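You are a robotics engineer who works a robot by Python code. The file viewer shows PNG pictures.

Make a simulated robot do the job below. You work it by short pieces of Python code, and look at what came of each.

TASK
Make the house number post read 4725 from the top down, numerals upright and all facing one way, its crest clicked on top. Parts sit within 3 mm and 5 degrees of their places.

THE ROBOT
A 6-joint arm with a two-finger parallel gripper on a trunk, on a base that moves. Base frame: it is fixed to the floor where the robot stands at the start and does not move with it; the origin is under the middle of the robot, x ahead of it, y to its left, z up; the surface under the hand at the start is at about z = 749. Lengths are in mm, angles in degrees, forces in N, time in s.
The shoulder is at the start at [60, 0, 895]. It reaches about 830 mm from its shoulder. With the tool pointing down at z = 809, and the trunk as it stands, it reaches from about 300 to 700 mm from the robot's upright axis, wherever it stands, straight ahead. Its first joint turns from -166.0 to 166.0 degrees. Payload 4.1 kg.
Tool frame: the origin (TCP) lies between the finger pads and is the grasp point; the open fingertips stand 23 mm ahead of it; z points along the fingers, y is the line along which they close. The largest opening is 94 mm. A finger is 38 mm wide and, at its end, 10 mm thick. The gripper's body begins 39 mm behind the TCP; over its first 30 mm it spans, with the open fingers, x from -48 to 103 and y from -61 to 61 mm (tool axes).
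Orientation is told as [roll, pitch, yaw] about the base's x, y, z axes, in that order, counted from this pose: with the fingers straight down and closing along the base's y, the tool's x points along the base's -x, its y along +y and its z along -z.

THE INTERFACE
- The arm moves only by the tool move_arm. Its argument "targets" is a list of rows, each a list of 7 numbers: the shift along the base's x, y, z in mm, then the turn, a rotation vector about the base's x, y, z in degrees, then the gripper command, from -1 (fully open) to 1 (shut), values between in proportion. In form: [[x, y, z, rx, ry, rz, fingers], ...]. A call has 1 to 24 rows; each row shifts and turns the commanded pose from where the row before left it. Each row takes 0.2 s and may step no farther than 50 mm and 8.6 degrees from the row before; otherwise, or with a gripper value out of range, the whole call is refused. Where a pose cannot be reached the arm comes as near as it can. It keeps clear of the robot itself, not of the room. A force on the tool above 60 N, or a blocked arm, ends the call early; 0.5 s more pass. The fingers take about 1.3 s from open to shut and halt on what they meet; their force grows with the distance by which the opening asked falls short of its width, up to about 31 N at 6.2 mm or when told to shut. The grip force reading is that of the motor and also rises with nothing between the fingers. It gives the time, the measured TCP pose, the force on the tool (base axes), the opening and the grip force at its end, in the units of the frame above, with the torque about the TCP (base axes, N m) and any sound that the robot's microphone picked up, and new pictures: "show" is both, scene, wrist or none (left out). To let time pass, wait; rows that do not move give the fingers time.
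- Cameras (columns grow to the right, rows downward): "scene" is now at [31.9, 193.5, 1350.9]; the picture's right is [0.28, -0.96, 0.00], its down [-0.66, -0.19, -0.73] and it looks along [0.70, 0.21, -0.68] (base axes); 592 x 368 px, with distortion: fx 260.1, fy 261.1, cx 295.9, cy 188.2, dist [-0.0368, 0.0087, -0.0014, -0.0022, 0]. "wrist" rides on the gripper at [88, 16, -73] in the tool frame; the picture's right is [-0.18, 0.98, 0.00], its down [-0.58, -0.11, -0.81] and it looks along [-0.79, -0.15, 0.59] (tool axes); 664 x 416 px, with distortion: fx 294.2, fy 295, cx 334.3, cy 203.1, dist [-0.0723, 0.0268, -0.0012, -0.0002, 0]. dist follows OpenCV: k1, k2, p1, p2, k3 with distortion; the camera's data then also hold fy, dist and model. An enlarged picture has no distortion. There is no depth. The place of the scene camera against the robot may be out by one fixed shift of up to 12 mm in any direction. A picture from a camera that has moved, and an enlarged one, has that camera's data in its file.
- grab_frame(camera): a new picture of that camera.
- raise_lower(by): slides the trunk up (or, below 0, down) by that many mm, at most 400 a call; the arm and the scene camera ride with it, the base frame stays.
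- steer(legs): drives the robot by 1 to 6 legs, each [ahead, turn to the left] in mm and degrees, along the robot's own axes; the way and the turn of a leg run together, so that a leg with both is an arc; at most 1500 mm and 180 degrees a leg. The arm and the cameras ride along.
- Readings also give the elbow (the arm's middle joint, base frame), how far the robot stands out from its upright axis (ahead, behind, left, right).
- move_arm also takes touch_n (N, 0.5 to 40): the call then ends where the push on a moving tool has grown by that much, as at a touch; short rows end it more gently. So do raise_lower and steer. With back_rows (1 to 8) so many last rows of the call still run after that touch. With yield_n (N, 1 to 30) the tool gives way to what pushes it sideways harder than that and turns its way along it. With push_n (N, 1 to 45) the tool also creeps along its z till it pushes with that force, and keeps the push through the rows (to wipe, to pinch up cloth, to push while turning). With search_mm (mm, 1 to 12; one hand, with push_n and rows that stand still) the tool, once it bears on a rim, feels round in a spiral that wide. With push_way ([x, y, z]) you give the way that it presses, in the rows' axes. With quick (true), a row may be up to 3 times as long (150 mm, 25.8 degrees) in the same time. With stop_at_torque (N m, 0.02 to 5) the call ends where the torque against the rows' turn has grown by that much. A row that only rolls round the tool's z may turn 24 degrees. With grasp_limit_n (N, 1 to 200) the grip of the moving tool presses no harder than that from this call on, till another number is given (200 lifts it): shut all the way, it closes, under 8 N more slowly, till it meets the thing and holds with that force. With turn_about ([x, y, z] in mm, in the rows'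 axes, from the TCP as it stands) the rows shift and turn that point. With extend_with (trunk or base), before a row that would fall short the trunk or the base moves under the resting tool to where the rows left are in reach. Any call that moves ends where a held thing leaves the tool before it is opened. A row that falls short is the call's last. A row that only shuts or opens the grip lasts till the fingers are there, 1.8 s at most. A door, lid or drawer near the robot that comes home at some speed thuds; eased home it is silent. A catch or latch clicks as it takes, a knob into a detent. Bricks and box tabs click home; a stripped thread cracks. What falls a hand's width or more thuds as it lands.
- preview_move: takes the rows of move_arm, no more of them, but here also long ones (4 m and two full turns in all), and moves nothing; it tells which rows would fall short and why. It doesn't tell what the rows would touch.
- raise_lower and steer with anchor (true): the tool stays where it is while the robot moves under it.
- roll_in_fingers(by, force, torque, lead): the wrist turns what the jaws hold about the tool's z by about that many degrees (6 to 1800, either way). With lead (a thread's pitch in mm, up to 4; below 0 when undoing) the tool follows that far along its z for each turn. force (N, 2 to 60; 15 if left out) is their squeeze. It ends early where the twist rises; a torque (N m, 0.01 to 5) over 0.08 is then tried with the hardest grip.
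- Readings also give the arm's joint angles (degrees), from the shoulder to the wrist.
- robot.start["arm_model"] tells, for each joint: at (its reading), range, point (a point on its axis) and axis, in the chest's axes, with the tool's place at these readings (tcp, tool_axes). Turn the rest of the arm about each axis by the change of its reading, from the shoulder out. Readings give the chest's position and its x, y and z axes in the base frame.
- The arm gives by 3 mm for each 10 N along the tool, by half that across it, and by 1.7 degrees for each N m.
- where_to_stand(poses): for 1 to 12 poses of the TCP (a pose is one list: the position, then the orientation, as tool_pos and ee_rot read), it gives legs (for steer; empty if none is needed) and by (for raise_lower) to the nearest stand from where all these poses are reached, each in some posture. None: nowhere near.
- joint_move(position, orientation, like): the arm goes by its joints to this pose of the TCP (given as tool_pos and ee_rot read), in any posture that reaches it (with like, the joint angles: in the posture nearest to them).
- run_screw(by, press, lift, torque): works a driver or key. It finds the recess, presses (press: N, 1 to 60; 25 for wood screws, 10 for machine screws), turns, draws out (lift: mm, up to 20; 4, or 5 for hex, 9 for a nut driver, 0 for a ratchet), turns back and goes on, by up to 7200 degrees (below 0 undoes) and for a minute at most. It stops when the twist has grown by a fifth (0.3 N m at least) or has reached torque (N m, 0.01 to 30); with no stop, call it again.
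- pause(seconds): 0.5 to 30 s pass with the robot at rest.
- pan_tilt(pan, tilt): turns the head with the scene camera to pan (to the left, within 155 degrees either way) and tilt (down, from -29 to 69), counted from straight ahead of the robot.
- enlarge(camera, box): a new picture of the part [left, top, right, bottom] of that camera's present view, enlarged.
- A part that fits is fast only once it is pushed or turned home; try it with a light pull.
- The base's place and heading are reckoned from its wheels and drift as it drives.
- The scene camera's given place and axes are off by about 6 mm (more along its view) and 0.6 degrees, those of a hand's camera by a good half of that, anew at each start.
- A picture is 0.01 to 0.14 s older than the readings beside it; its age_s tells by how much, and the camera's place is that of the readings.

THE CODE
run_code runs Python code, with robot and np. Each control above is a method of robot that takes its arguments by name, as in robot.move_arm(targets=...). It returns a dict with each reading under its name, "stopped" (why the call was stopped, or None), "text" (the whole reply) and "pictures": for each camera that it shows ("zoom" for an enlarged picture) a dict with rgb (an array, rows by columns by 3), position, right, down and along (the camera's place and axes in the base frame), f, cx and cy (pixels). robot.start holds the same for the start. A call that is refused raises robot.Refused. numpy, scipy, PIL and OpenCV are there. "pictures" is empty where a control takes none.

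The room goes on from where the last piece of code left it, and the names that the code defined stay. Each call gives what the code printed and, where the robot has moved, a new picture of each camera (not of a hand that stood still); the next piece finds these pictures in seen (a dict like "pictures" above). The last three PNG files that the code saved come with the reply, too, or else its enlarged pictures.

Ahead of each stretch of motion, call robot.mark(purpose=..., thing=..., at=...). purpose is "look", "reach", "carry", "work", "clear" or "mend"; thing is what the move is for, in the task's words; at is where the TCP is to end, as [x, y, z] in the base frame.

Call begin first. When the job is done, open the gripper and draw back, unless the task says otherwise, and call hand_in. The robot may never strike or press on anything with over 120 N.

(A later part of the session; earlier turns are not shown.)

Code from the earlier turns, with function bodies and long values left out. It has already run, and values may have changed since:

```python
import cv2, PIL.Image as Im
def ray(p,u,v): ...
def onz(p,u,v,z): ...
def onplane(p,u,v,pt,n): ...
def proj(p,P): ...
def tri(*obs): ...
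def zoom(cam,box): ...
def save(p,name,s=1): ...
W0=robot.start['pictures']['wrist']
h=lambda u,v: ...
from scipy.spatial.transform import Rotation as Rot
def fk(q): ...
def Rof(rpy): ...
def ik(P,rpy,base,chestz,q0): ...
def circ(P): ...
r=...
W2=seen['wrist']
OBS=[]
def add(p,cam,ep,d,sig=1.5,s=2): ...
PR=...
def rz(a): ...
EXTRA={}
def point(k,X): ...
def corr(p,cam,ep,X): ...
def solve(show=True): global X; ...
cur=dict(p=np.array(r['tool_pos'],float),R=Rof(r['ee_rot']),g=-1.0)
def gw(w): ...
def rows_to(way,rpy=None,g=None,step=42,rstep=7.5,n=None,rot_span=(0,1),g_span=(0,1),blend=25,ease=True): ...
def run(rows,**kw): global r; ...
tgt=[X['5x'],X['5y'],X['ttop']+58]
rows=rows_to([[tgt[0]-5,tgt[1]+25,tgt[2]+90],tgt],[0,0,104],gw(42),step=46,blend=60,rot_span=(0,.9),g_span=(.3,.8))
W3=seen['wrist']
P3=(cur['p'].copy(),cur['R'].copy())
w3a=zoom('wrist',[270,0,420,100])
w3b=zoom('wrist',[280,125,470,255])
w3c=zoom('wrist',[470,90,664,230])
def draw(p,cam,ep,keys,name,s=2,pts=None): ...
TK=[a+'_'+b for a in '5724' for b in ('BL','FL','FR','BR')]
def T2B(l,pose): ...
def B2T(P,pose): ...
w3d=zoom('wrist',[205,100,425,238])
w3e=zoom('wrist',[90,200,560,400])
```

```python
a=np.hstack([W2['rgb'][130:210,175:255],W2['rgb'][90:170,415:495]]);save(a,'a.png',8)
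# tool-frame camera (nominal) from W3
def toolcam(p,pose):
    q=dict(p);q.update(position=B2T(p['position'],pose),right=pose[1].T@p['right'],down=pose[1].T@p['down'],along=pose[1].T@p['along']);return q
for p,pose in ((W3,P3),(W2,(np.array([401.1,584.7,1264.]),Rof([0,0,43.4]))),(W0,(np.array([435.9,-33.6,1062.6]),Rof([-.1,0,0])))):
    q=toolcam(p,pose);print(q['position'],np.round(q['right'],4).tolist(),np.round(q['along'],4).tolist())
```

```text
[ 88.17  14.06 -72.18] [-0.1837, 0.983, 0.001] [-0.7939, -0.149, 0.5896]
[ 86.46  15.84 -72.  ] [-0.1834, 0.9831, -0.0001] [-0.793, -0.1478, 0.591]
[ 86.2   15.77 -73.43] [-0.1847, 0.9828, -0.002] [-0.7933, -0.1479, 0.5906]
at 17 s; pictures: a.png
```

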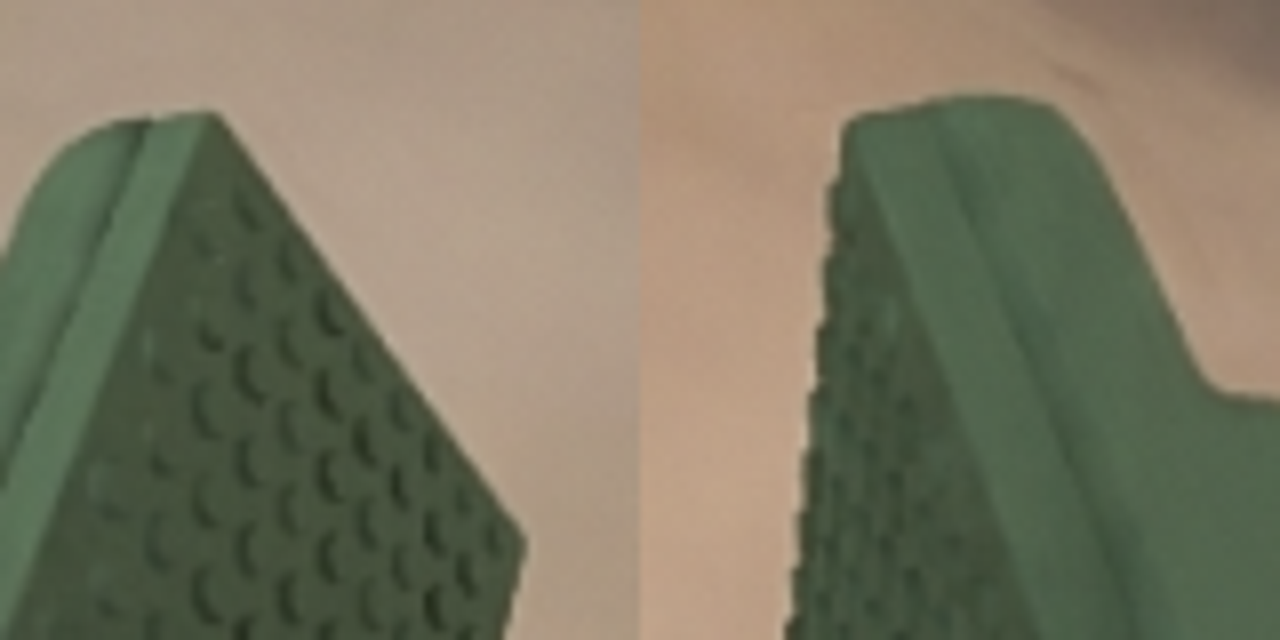

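```python
CT=np.array([88,16,-73.])
RC=np.array([[-0.184,0.9829,0.0],[0,0,0],[-0.7934,-0.1485,0.5903]]);RC[1]=np.cross(RC[2],RC[0]);U,_,Vt=np.linalg.svd(RC.T);RC=U@Vt  # cols: right,down,along in tool
POSE={}
def tie(name,pics,p):
    q=pics[0];Rw=np.array([q['right'],q['down'],q['along']],float).T;U,_,Vt=np.linalg.svd(Rw);Rt=U@Vt@RC.T
    POSE[name]=(np.array(p,float),Rt)
    for i in range(3): PR[name+'e%d'%i]=(0,.7);PR[name+'r%d'%i]=(0,.08)
def tpose(name,X):
    if name=='tool': return np.zeros(3),np.eye(3)
    p,R=POSE[name]
    return p+[X.get(name+'e%d'%i,0) for i in range(3)],Rot.from_rotvec(np.radians([X.get(name+'r%d'%i,0) for i in range(3)])).as_matrix()@R
corr_old=corr
def corr(p,cam,ep,X):
    if cam=='s': return corr_old(p,cam,ep,X)
    tp,tR=tpose(ep,X)
    o=tp+tR@(CT+RC@[X['wt%d'%i] for i in range(3)])
    R=tR@RC@Rot.from_rotvec(np.radians([X['wr%d'%i] for i in range(3)])).as_matrix()
    q=dict(p);q.update(position=o,right=R[:,0],down=R[:,1],along=R[:,2]);return q
tie('w2',[W2],[401.3,584.6,1264.]);tie('w3',[W3],P3[0])
OBS[:]=[(p,c,('w2' if c=='w' and e==1 else e),k,u,v,s) for p,c,e,k,u,v,s in OBS]
for i in range(3): PR['wt%d'%i]=(0,3.5)
PR.update(fx=(18.5,1),fz=(22.5,1),fd=(1,1),b1=(27,10),b2=(45,10),bx=(30,20),bz=(-45,20))
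def fing(sx,sy,w): return lambda X:np.array([sx*X['fx'],sy*(w/2+X['fd']),X['fz']])
EXTRA.update(f42Ln=fing(1,-1,42.4),f42Lf=fing(-1,-1,42.4),f42Rn=fing(1,1,42.4),f94Ln=fing(1,-1,94.1),f94Lf=fing(-1,-1,94.1),f94Rn=fing(1,1,94.1))
for k,(b,sg) in dict(bo1=('b2',-1),bo2=('b1',-1),bo3=('b1',1),bo4=('b2',1)).items(): EXTRA[k]=(lambda b,sg:lambda X:np.array([X['bx'],sg*X[b],X['bz']]))(b,sg)
w3d_=dict(w3d);W2_=dict(W2);w3e_=dict(w3e)
add(w3d_,'w','tool',dict(f42Ln=(341,208),f42Lf=(513,545),f42Rn=(997,99)),4)
add(W2_,'w','tool',dict(f94Ln=(175*8+216,130*8+110),f94Lf=(175*8+528,130*8+540),f94Rn=(415*8+843-640,90*8+120)),5,s=8)
add(w3e_,'w','tool',dict(bo1=(152,528),bo2=(334,516),bo3=(843,482),bo4=(1086,466)),2)
solve()
```

```text
px=518.89±1.11  py=695.99±0.84  pa=4.60±0.14  ptop=1027.62±1.39  pfoot=774.32±1.61  ppl=760.34±1.62  wo=47.92±0.10  wi=34.06±0.08  dp=11.91±0.06  plw=71.33±0.19  pld=49.56±0.19  tw=39.68±0.12  tt=4.67±0.07  ttop=810.55±1.31  ox=1.99±3.79  oy=-5.76±3.55  oa=-0.62±0.04  7x=498.33±0.67  7y=132.68±0.86  7a=13.44±0.27  5x=524.03±0.69  5y=26.06±0.87  5a=13.53±0.20  2x=362.23±0.73  2y=100.17±0.95  2a=13.74±0.22  4x=413.75±1.00  4y=-113.77±1.22  4a=13.71±0.44  st0=0.98±3.79  sr0=-0.05±0.08  sf0=-0.54±3.71  wt0=5.19±0.27  wr0=0.31±0.09  st1=-1.80±3.90  sr1=0.87±0.08  sf1=-0.72±3.77  wt1=-3.87±0.81  wr1=-0.11±0.11  st2=-2.64±3.95  sr2=0.22±0.09  sf2=4.63±4.08  wt2=0.36±1.10  wr2=0.38±0.08  w3e0=0.24±0.67  w3e1=-0.02±0.67  w3e2=0.23±0.65  w2e0=-0.23±0.67  w2r0=-0.02±0.07  w2e1=0.04±0.66  w2r1=-0.00±0.07  w2e2=-0.29±0.65  w2r2=-0.00±0.07  w3r0=-0.01±0.08  w3r1=0.02±0.07  w3r2=-0.00±0.07  fx=18.59±0.23  fz=22.37±0.96  fd=0.85±0.29  b1=21.63±0.26  b2=39.46±0.43  bx=26.68±0.57  bz=-49.20±1.09
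rms 0.3855358499709036 []
at 17 s; pictures: none, as the robot has not moved
```

```python
g5=np.array([X['5x'],X['5y'],X['ttop']])
robot.mark(purpose='reach',thing='numeral 5 tile',at=g5.tolist())
rows=rows_to([g5+[0,0,30],g5],[0,0,103.6],gw(26),step=20,blend=10,rot_span=(0,.5),g_span=(.3,1))
rows+=[[0,0,0,0,0,0,1.0]]
run(rows);print(r['text'])
```

```text
t 19.5 pos [523.8, 27.4, 809.1] rot [0.2, 0.2, 103.5] F [-1.3, -0.3, -0.2] T [0.02, 0.06, -0.06] w 12.3 gf 31.1 stop None chest [60.9, 309.8, 1094.8] q [81.1, 59.1, 0.0, 81.3, -0.4, 39.6, -140.9] {}
time: 19.5
tool_pos: [523.8, 27.4, 809.1]
ee_rot: [0.2, 0.2, 103.5]
force: [-1.3, -0.3, -0.2]
ft_torque: [0.02, 0.06, -0.06]
width: 12.3
gripper_force: 31.1
joint angles: [81.1, 59.1, 0.0, 81.3, -0.4, 39.6, -140.9]
elbow: [330.4, 173.3, 1225.3]
joints allow a turn about the tool's z of: [310.0, -30.0]
trunk travel left (down, up): [-524.0, 66.0]
robot x, y, heading: [62.1, 310.2, 43.3]
stands out: [258.0, 255.0, 268.0, 618.0]
chest position: [60.9, 309.8, 1094.8]
chest axes: [[0.726, 0.6877, 0.0], [-0.6877, 0.726, 0.0002], [0.0001, -0.0001, 1.0]]
head pan, tilt: [-42.0, 45.9]
at 20 s; pictures: scene, wrist
```

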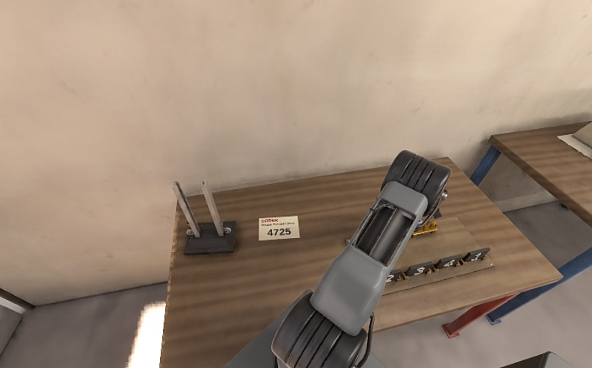

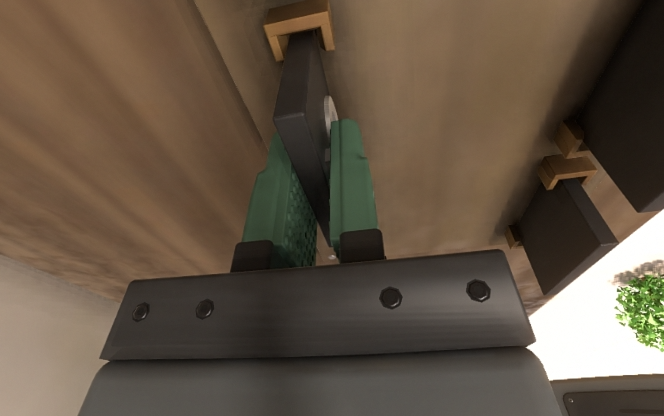

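```python
W4=seen['wrist'];P4=(cur['p'].copy(),cur['R'].copy());tie('w4',[W4],cur['p'])
w4a=zoom('wrist',[200,0,420,138]);w4b=zoom('wrist',[210,130,430,268]);w4c=zoom('wrist',[450,140,664,300])
draw(w4a,'w','w4',TK,'a.png');draw(w4b,'w','w4',TK,'b.png');draw(w4c,'w','w4',TK,'c.png')
```

```text
5_FR 653 683; 5_BR 467 714; 
5_BL 730 711; 5_FL 842 700; 
2_BL 627 810; 2_FL 698 805; 2_FR 1036 550; 2_BR 932 559;
at 20 s; pictures: a.png, b.png, c.png
```

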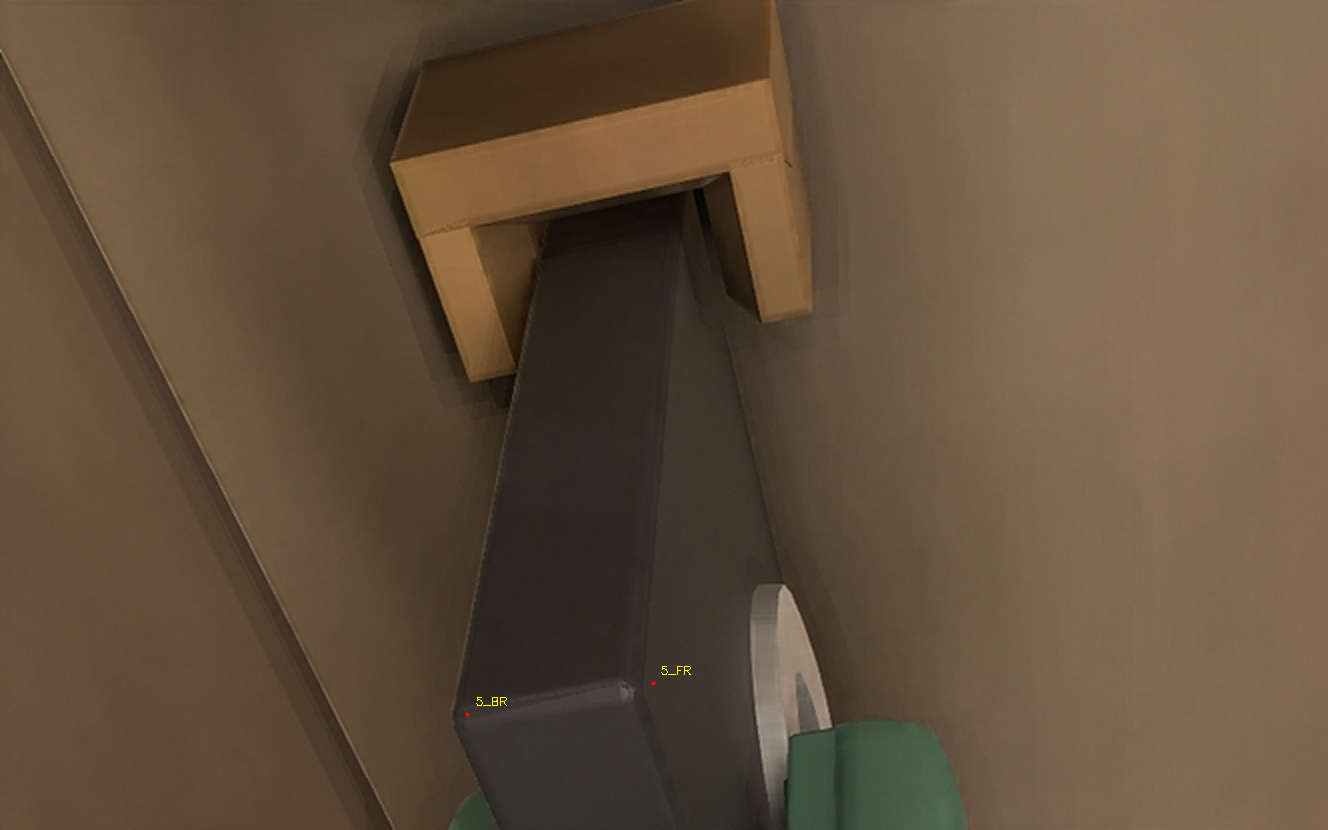

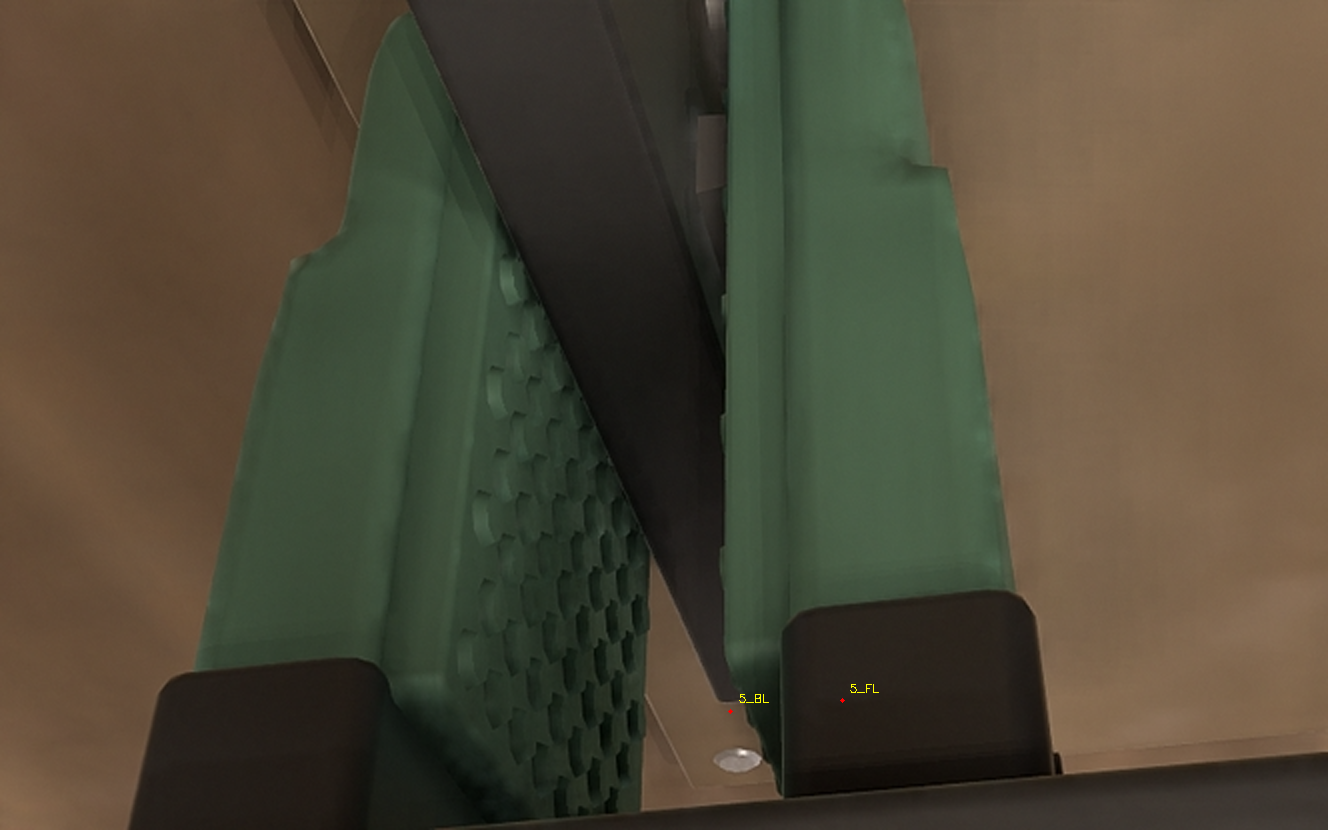

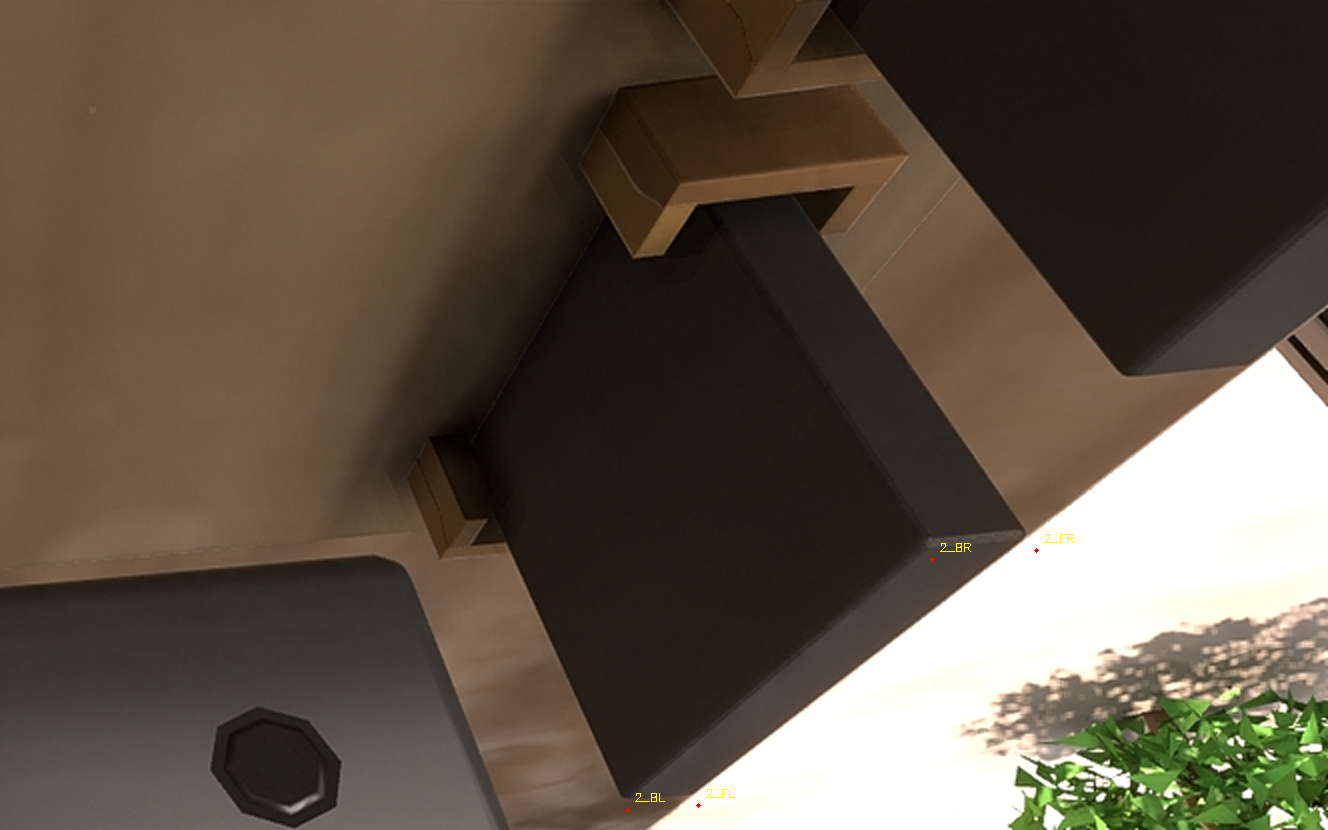

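```python
add(w4c,'w','w4',{'2_BR':(927,541),'2_FR':(1026,533),'2_BL':(624,799),'2_FL':(692,795)},4)
solve(False)
TOPK=['T_'+a+b+c for a in 'LR' for b in 'FB' for c in 'OI']
q=corr(W4,'w','tool',X);im=cv2.resize(W4['rgb'].astype(np.uint8),None,fx=2,fy=2).copy()
for (dn,dt,dz),col in [((-45,-20,85),(255,0,0)),((-60,-40,85),(0,255,0)),((-70,-70,85),(0,200,255)),((0,-20,80),(255,255,0))]:
    tp=np.array([X['px'],X['py'],X['ptop']])+rz(X['pa'])@[dn,dt,dz];pose=(tp,Rof([0,0,90+X['pa']]))
    for k in TOPK:
        u,v=proj(q,B2T(point(k,X),pose))[0]*2;cv2.circle(im,(int(u),int(v)),3,col,-1)
save(im,'a.png')
print({k:round(X[k],2) for k in ('px','py','pa','ptop','ttop','2x','2y')})
```

```text
{'px': np.float64(518.82), 'py': np.float64(696.1), 'pa': np.float64(4.59), 'ptop': np.float64(1027.49), 'ttop': np.float64(809.85), '2x': np.float64(362.26), '2y': np.float64(99.93)}
at 20 s; pictures: a.png
```

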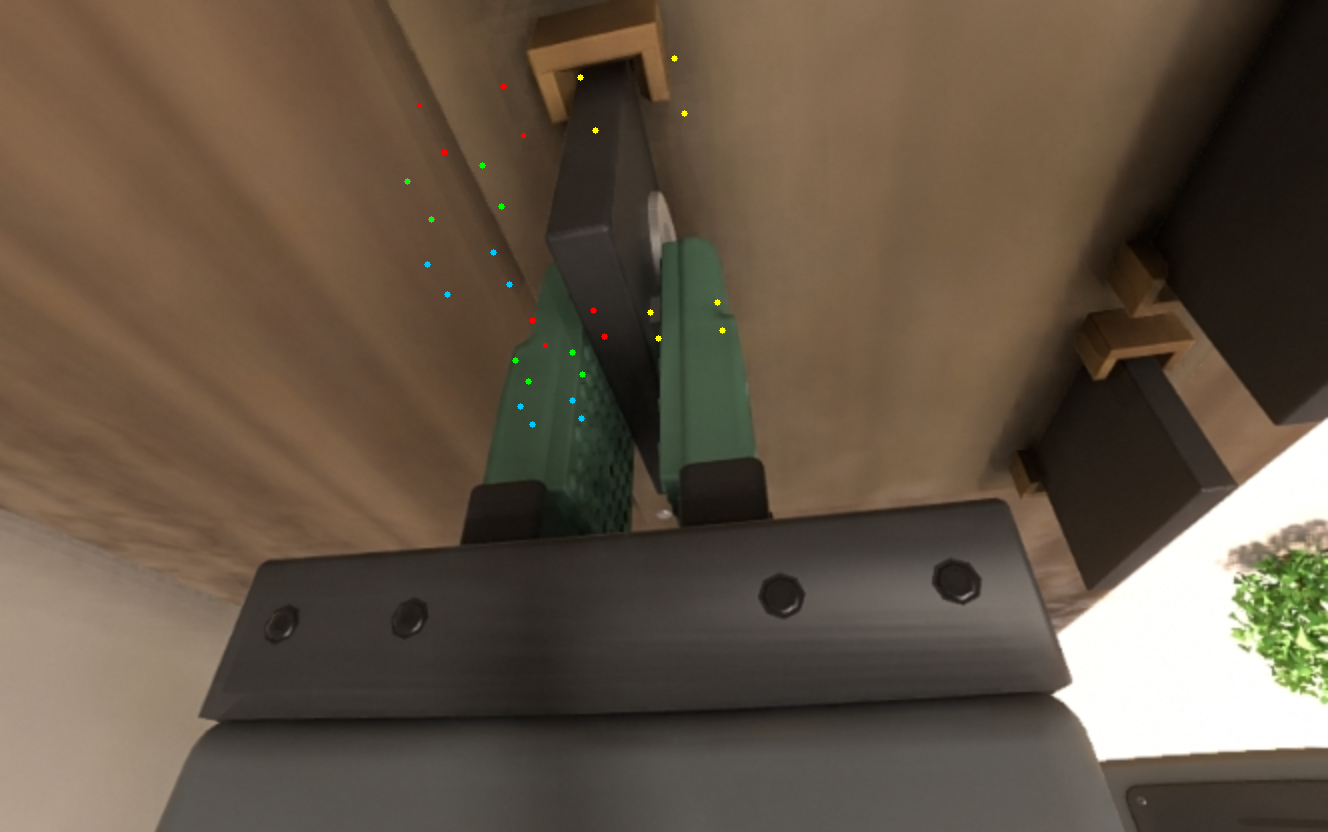

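```python
def postpt(dn,dt,dz): return np.array([X['px'],X['py'],X['ptop']])+rz(X['pa'])@[dn,dt,dz]
robot.mark(purpose='carry',thing='numeral 5 tile',at=postpt(0,0,-30).tolist())
p=cur['p']
rows=rows_to([p+[0,0,30]],None,1.0,step=16,n=3,ease=False)
rows[0][2],rows[1][2],rows[2][2]=4.,10.,16.
keep=dict(cur);cur['p']=p+[0,0,30]
rows2=rows_to([p+[0,0,130],postpt(0,-170,88),postpt(-1.3,-12,78)],[0,0,90+X['pa']],1.0,step=46,blend=[60,80],rot_span=(.15,.9))
cur.update(keep)
rows+=rows2;print(len(rows),np.round([np.linalg.norm(x[:3]) for x in rows]))
print(robot.preview_move(targets=rows[:24])['text'])
```

```text
22 [ 4. 10. 16. 16. 32. 44. 44. 45. 45. 45. 45. 45. 45. 45. 45. 45. 45. 45.
 45. 45. 32. 16.]
every row is in reach
at 20 s; pictures: scene, wrist
```

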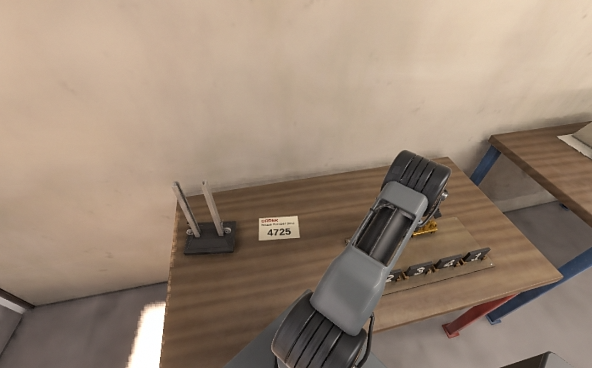

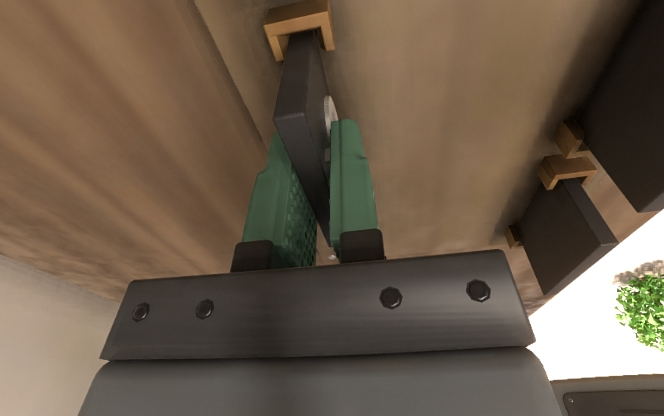

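```python
run(rows)
W5=robot.grab_frame(camera='wrist')['pictures']['wrist'];tie('w5',[W5],cur['p'])
w5a=zoom('wrist',[230,0,400,106]);s5a=zoom('scene',[150,140,240,196]);w5b=zoom('wrist',[210,100,480,268])
draw(w5a,'w','w5',TOPK,'a.png');draw(s5a,'s',1,TOPK,'b.png');draw(w5b,'w','w5',[],'c.png')
```

```text
t 24.5 pos [518.9, 683.6, 1104.7] rot [0.2, -0.2, 94.6] F [-0.6, -0.1, -0.8] T [0.01, 0.0, 0.01] w 12.2 gf 31.1 stop None chest [60.9, 310.1, 1094.8] q [4.9, 32.2, 0.0, 73.5, 0.3, 74.3, -56.2] {}
T_RFO 797 128; T_RFI 838 362; T_RBO 418 210; T_RBI 487 432; 
T_LFO 286 618; T_LFI 351 616; T_LBO 314 542; T_LBI 378 539; T_RFO 736 599; T_RFI 672 602; T_RBO 755 523; T_RBI 691 526;
at 25 s; pictures: scene, wrist, a.png, b.png, c.png
```

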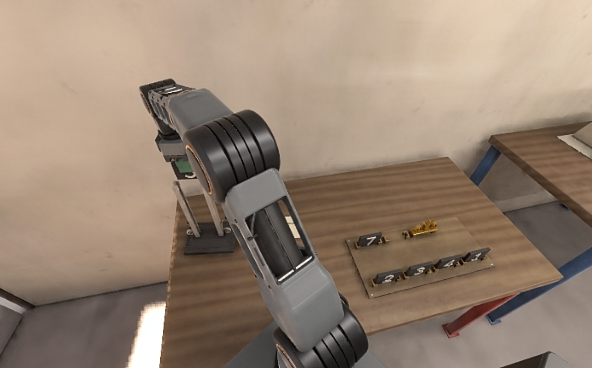

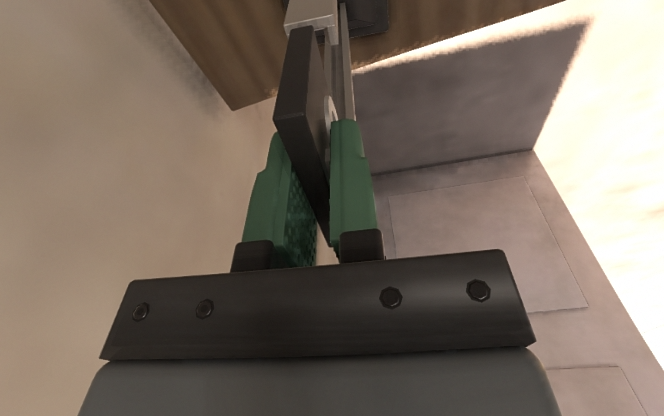

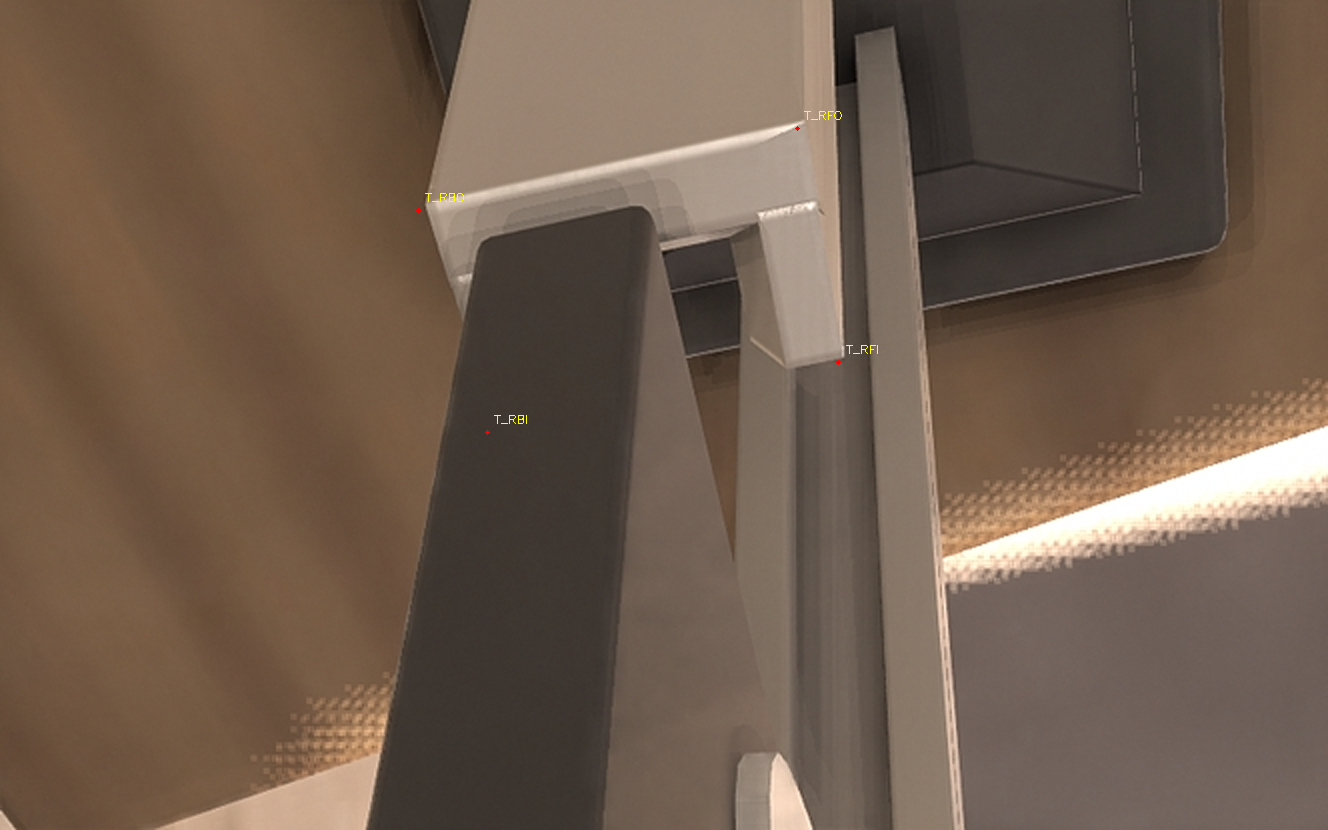

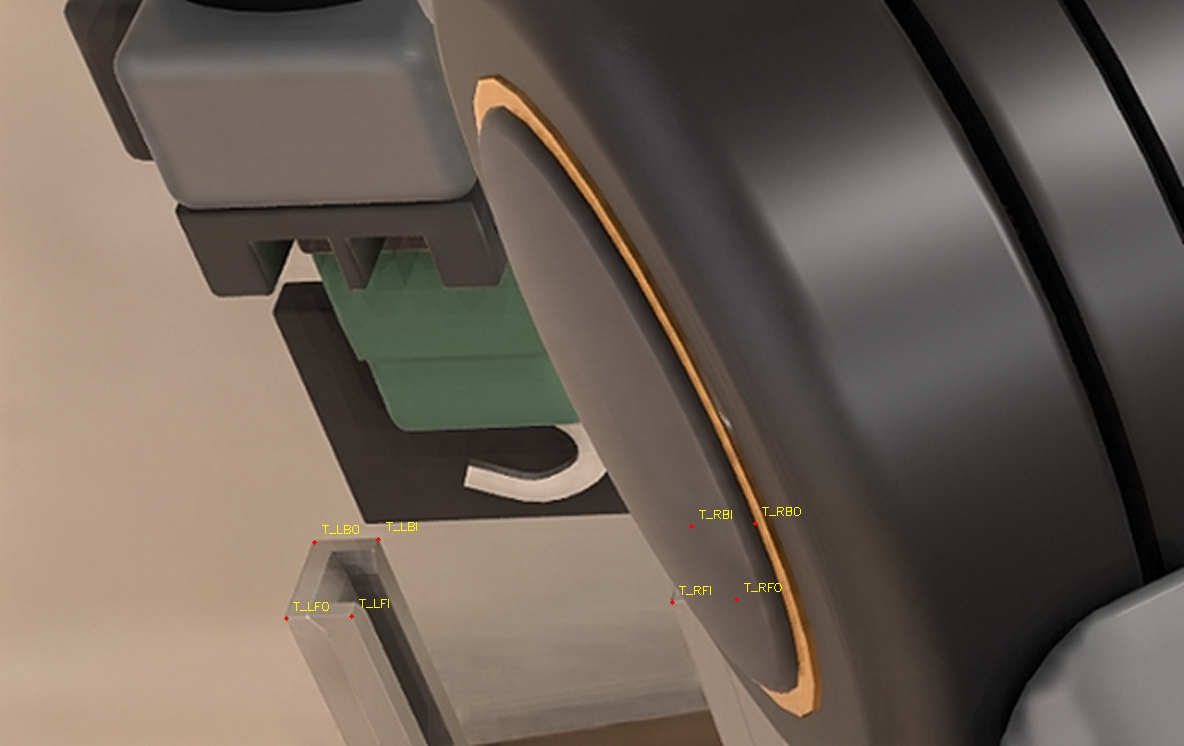

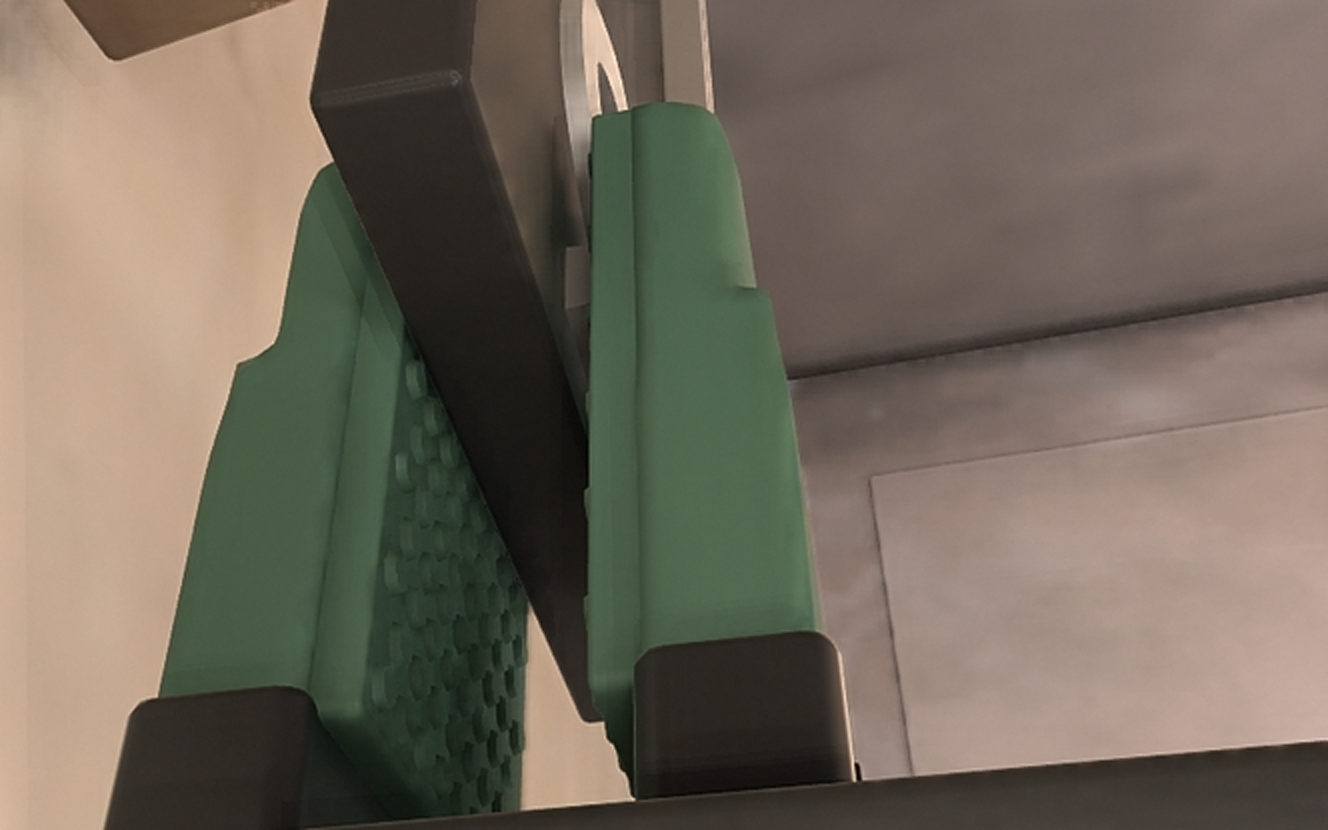

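```python
PR['th']=(58,4)
def held(name,posename):
    for k,s in dict(x=(0,3),y=(-1.3,1.5),z=(0,3),rx=(0,.7),ry=(0,1),rz=(0,.4)).items(): PR[name+k]=s
    def mk(b,low,world):
        def f(X):
            l=np.array([X['tw']*(-1 if b[1]=='L' else 1),X['tt']*(1 if b[0]=='F' else -1),X['th'] if low else 0])
            l=Rot.from_rotvec(np.radians([X[name+'rx'],X[name+'ry'],X[name+'rz']])).as_matrix()@l+[X[name+'x'],X[name+'y'],X[name+'z']]
            return T2B(l,tpose(posename,X))
        return f
    for b in ('FL','FR','BL','BR'):
        EXTRA[name+'t'+b]=mk(b,0,1);EXTRA[name+'b'+b]=mk(b,1,1)
held('h5','w5')
add(w5a,'w','w5',{'T_RFO':(803,121),'T_RFI':(845,357),'T_RBO':(426,203),'h5bBR':(480,240),'h5bFR':(652,202),'F_LFI':(894,26),'P_FL':(1142,194)},3)
add(w5b,'w','w5',{'h5tBR':(309,101),'h5tFR':(470,72),'h5tBL':(584,724)},3)
add(s5a,'s',1,{'h5tFL':(272,312),'h5tBL':(285,282),'h5bFL':(366,524)},2)
solve()
def align(name,posename):
    b=np.array([point(name+'b'+k,X) for k in ('FL','FR','BL','BR')]);t=np.array([point(name+'t'+k,X) for k in ('FL','FR','BL','BR')])
    loc=lambda P:(P-[X['px'],X['py'],X['ptop']])@rz(X['pa'])
    print('bottom',loc(b).round(2).tolist(),loc(b).mean(0));print('top',loc(t).round(2).tolist(),loc(t).mean(0))
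    return loc(b),loc(t)
b,t=align('h5','w5')
```

```text
px=518.56±0.64  py=696.10±0.70  pa=4.63±0.11  ptop=1027.05±1.20  pfoot=773.58±1.40  ppl=759.65±1.41  wo=47.94±0.09  wi=34.06±0.08  dp=11.91±0.05  plw=71.39±0.18  pld=49.60±0.18  tw=39.73±0.09  tt=4.74±0.05  ttop=809.62±1.16  ox=1.95±3.77  oy=-6.05±3.46  oa=-0.62±0.04  7x=498.45±0.58  7y=132.52±0.77  7a=13.46±0.26  5x=524.21±0.61  5y=25.78±0.76  5a=13.56±0.19  2x=362.21±0.61  2y=99.87±0.82  2a=13.74±0.20  4x=413.89±0.91  4y=-114.26±1.05  4a=13.73±0.43  st0=1.06±3.78  sr0=-0.06±0.07  sf0=-0.84±3.59  wt0=5.18±0.23  wr0=0.35±0.07  st1=-1.68±3.86  sr1=0.86±0.07  sf1=-0.61±3.73  wt1=-3.83±0.76  wr1=-0.10±0.09  st2=-2.56±3.89  sr2=0.20±0.07  sf2=4.43±4.04  wt2=0.25±0.94  wr2=0.37±0.07  w3e0=0.42±0.59  w3e1=-0.33±0.56  w3e2=-0.41±0.52  w2e0=-0.45±0.58  w2r0=-0.01±0.06  w2e1=0.13±0.55  w2r1=-0.02±0.06  w2e2=-0.72±0.57  w2r2=0.00±0.07  w3r0=-0.02±0.08  w3r1=0.00±0.07  w3r2=-0.01±0.07  fx=18.61±0.21  fz=22.45±0.92  fd=0.89±0.26  b1=21.65±0.24  b2=39.49±0.40  bx=26.70±0.53  bz=-49.24±1.00  w4e0=-0.11±0.60  w4r0=-0.00±0.08  w4e1=0.19±0.59  w4r1=0.02±0.08  w4e2=0.64±0.56  w4r2=-0.00±0.08  w5e0=0.16±0.57  w5r0=-0.01±0.06  w5e1=0.03±0.52  w5r1=-0.01±0.07  w5e2=0.43±0.57  w5r2=-0.00±0.08  th=58.90±0.66  h5x=0.90±0.62  h5y=-0.81±0.26  h5z=-0.73±1.08  h5rx=0.19±0.20  h5ry=-0.06±0.23  h5rz=0.10±0.21
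rms 0.4036754750291959 []
bottom [[-4.39, 26.58, 20.04], [-4.42, -52.89, 19.77], [5.08, 26.57, 20.05], [5.05, -52.9, 19.77]] [  0.33 -13.16  19.91]
top [[-4.42, 26.37, 78.94], [-4.45, -53.1, 78.67], [5.05, 26.37, 78.95], [5.03, -53.1, 78.67]] [  0.3  -13.37  78.81]
at 25 s; pictures: none, as the robot has not moved
```

```python
robot.mark(purpose='carry',thing='numeral 5 tile into the post',at=postpt(-1,0,-32).tolist())
off=rz(X['pa'])@[-b.mean(0)[0],-b.mean(0)[1],0]
top=cur['p']+off
rows=rows_to([top+[0,0,-6],top+[0,0,-14]],[0,0,90+X['pa']],1.0,n=3,blend=5)
run(rows)
rows=rows_to([[top[0],top[1],top[2]-50]],None,1.0,n=8,ease=False)
run(rows,touch_n=4)
```

```text
t 25.4 pos [517.8, 695.0, 1091.2] rot [-0.3, -0.2, 94.7] F [-0.8, 0.8, -1.3] T [0.02, 0.0, -0.02] w 12.2 gf 30.7 stop None chest [60.9, 310.0, 1094.8] q [3.6, 33.9, 0.0, 73.3, 0.0, 72.5, -54.9] {}
t 27.9 pos [517.4, 697.4, 1054.0] rot [-0.4, 0.0, 94.7] F [0.8, -0.1, -1.3] T [-0.03, 0.0, -0.03] w 12.2 gf 31.1 stop stopped in row 8: the force on the tool changed by as much as was asked; the commanded pose now lies on the row's line, as far along as the tool got chest [60.9, 310.0, 1094.8] q [3.4, 35.9, 0.0, 76.6, -0.2, 67.3, -54.5] {}
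at 28 s; pictures: scene, wrist
```

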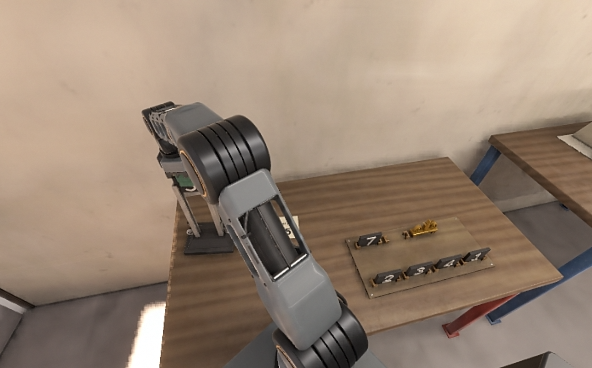

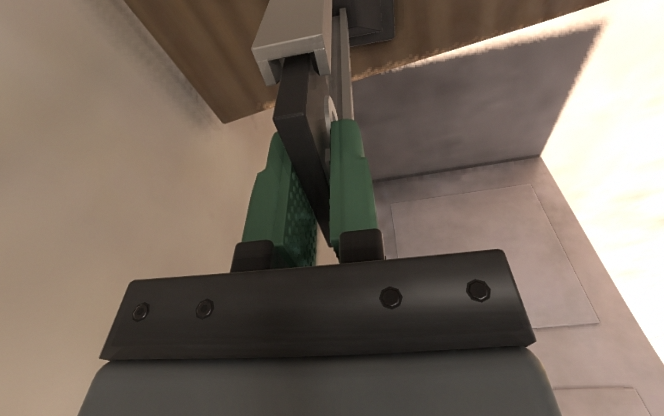

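```python
print(r['text'])
W6=seen['wrist'];tie('w6',[W6],cur['p'])
w6a=zoom('wrist',[220,0,420,125]);s6a=zoom('scene',[160,165,220,203])
draw(w6a,'w','w6',TOPK+['F_LFI','P_FL'],'a.png');draw(s6a,'s',1,TOPK,'b.png')
```

```text
time: 27.9
tool_pos: [517.4, 697.4, 1054.0]
ee_rot: [-0.4, 0.0, 94.7]
force: [0.8, -0.1, -1.3]
ft_torque: [-0.03, 0.0, -0.03]
width: 12.2
gripper_force: 31.1
joint angles: [3.4, 35.9, 0.0, 76.6, -0.2, 67.3, -54.5]
elbow: [268.2, 489.2, 1326.2]
joints allow a turn about the tool's z of: [220.0, -110.0]
trunk travel left (down, up): [-524.0, 66.0]
robot x, y, heading: [62.1, 310.2, 43.4]
stands out: [651.0, 255.0, 268.0, 268.0]
chest position: [60.9, 310.0, 1094.8]
chest axes: [[0.7259, 0.6878, -0.0001], [-0.6878, 0.7259, 0.0], [0.0001, 0.0001, 1.0]]
head pan, tilt: [-42.0, 45.9]
stopped in row 8: the force on the tool changed by as much as was asked; the commanded pose now lies on the row's line, as far along as the tool got
T_RFO 694 231; T_RFI 749 498; T_RBO 235 326; T_RBI 335 573; F_LFI 834 59; P_FL 1069 214; 
T_LFO 228 427; T_LFI 326 423; T_LBO 271 312; T_LBI 367 308; T_RFO 904 398; T_RFI 807 403; T_RBO 932 285; T_RBI 836 288;
at 28 s; pictures: a.png, b.png
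```

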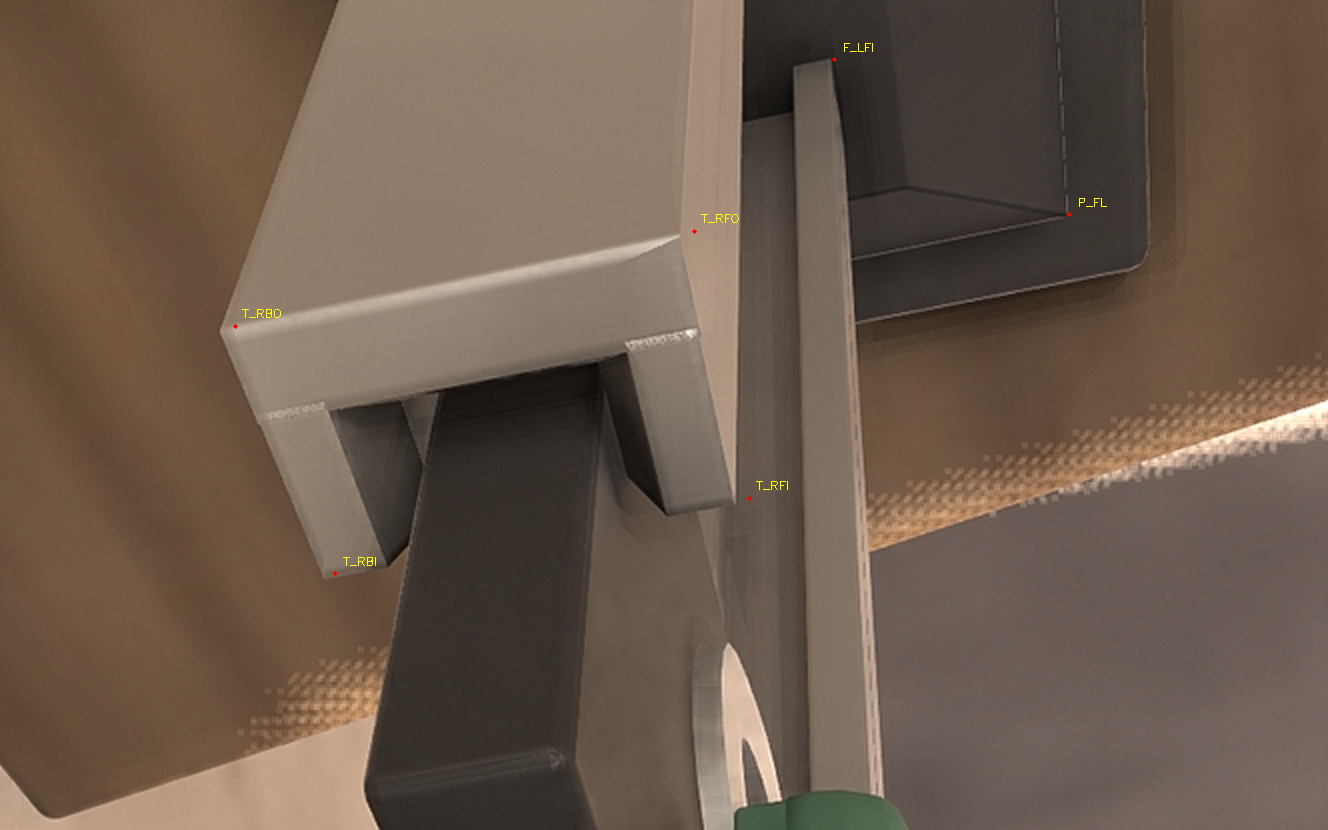

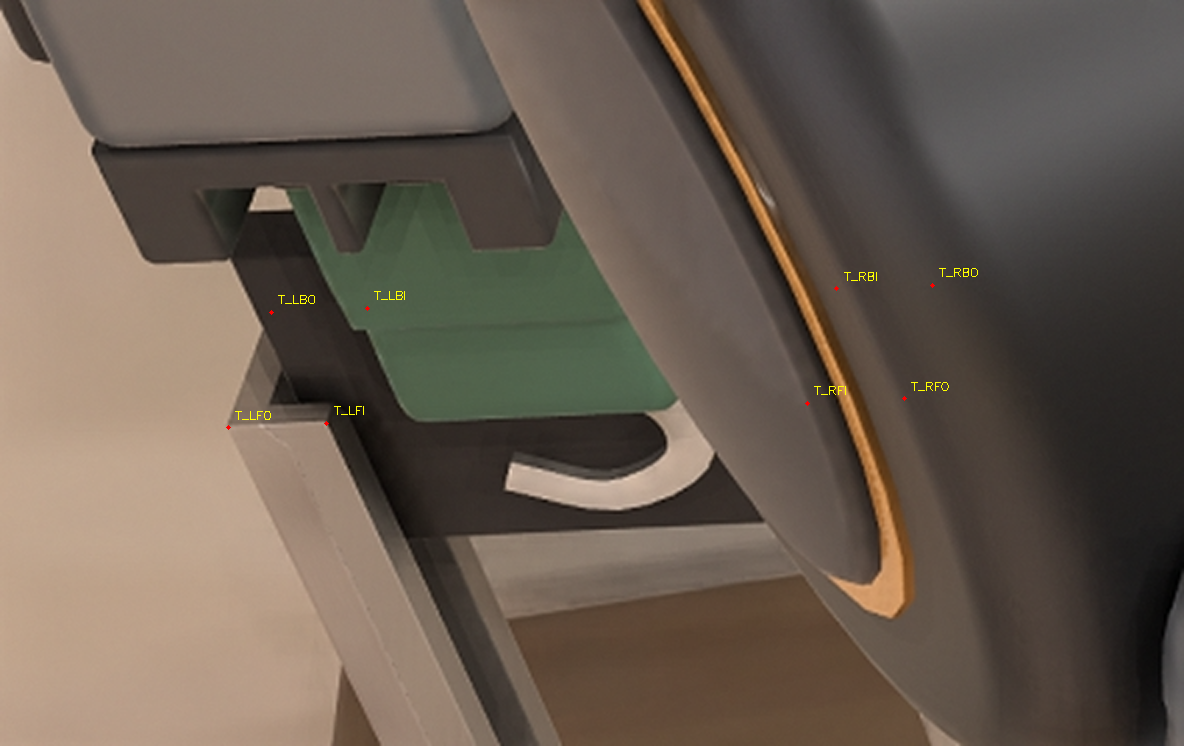

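```python
add(w6a,'w','w6',{'T_RFO':(680,236),'T_RFI':(737,505),'T_RBO':(220,329),'T_RBI':(324,579),'F_LFI':(832,58),'P_FL':(1068,214)},3)
rows=rows_to([[cur['p'][0]+.2,cur['p'][1]-.3,X['ptop']-32]],None,1.0,n=10,ease=False)
run(rows,touch_n=9)
```

```text
t 30.7 pos [517.7, 696.9, 994.8] rot [-0.4, 0.0, 94.7] F [0.5, -0.3, -0.6] T [0.0, 0.02, -0.03] w 12.2 gf 31.0 stop None chest [60.9, 310.1, 1094.8] q [3.4, 40.0, 0.0, 80.3, -0.2, 59.5, -54.6] {}
at 31 s; pictures: scene, wrist
```

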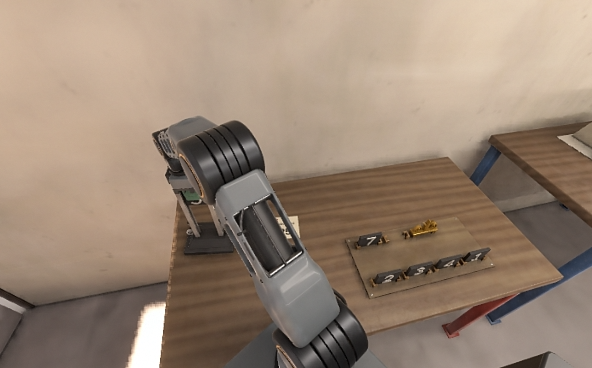

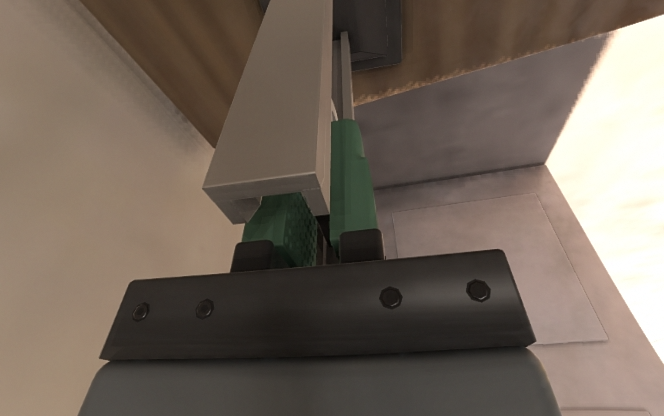

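```python
PIN=cur['p'].copy()
robot.mark(purpose='clear',thing='numeral 5 tile',at=PIN.tolist())
run([[0,0,0,0,0,0,gw(30)]]);print(r['text'])
s7=zoom('scene',[165,185,255,258]);save(s7,'a.png',2)
```

```text
t 31.4 pos [517.7, 697.0, 995.1] rot [-0.4, 0.0, 94.7] F [-1.1, 0.0, 0.7] T [0.02, 0.0, 0.0] w 30.2 gf 0.0 stop None chest [60.8, 310.0, 1094.8] q [3.4, 40.0, 0.0, 80.2, -0.2, 59.5, -54.5] {'mean force': [0.24, 0.0, -0.53], 'heard': 'thud'}
time: 31.4
tool_pos: [517.7, 697.0, 995.1]
ee_rot: [-0.4, 0.0, 94.7]
force: [-1.1, 0.0, 0.7]
mean force: [0.24, 0.0, -0.53]
ft_torque: [0.02, 0.0, 0.0]
width: 30.2
gripper_force: 0.0
joint angles: [3.4, 40.0, 0.0, 80.2, -0.2, 59.5, -54.5]
elbow: [277.5, 499.4, 1308.4]
joints allow a turn about the tool's z of: [220.0, -110.0]
trunk travel left (down, up): [-524.0, 66.0]
robot x, y, heading: [62.1, 310.2, 43.4]
stands out: [652.0, 255.0, 268.0, 268.0]
chest position: [60.8, 310.0, 1094.8]
chest axes: [[0.7259, 0.6878, 0.0], [-0.6878, 0.7259, 0.0], [0.0, 0.0001, 1.0]]
head pan, tilt: [-42.0, 45.9]
heard: thud
at 31 s; pictures: scene, wrist, a.png
```

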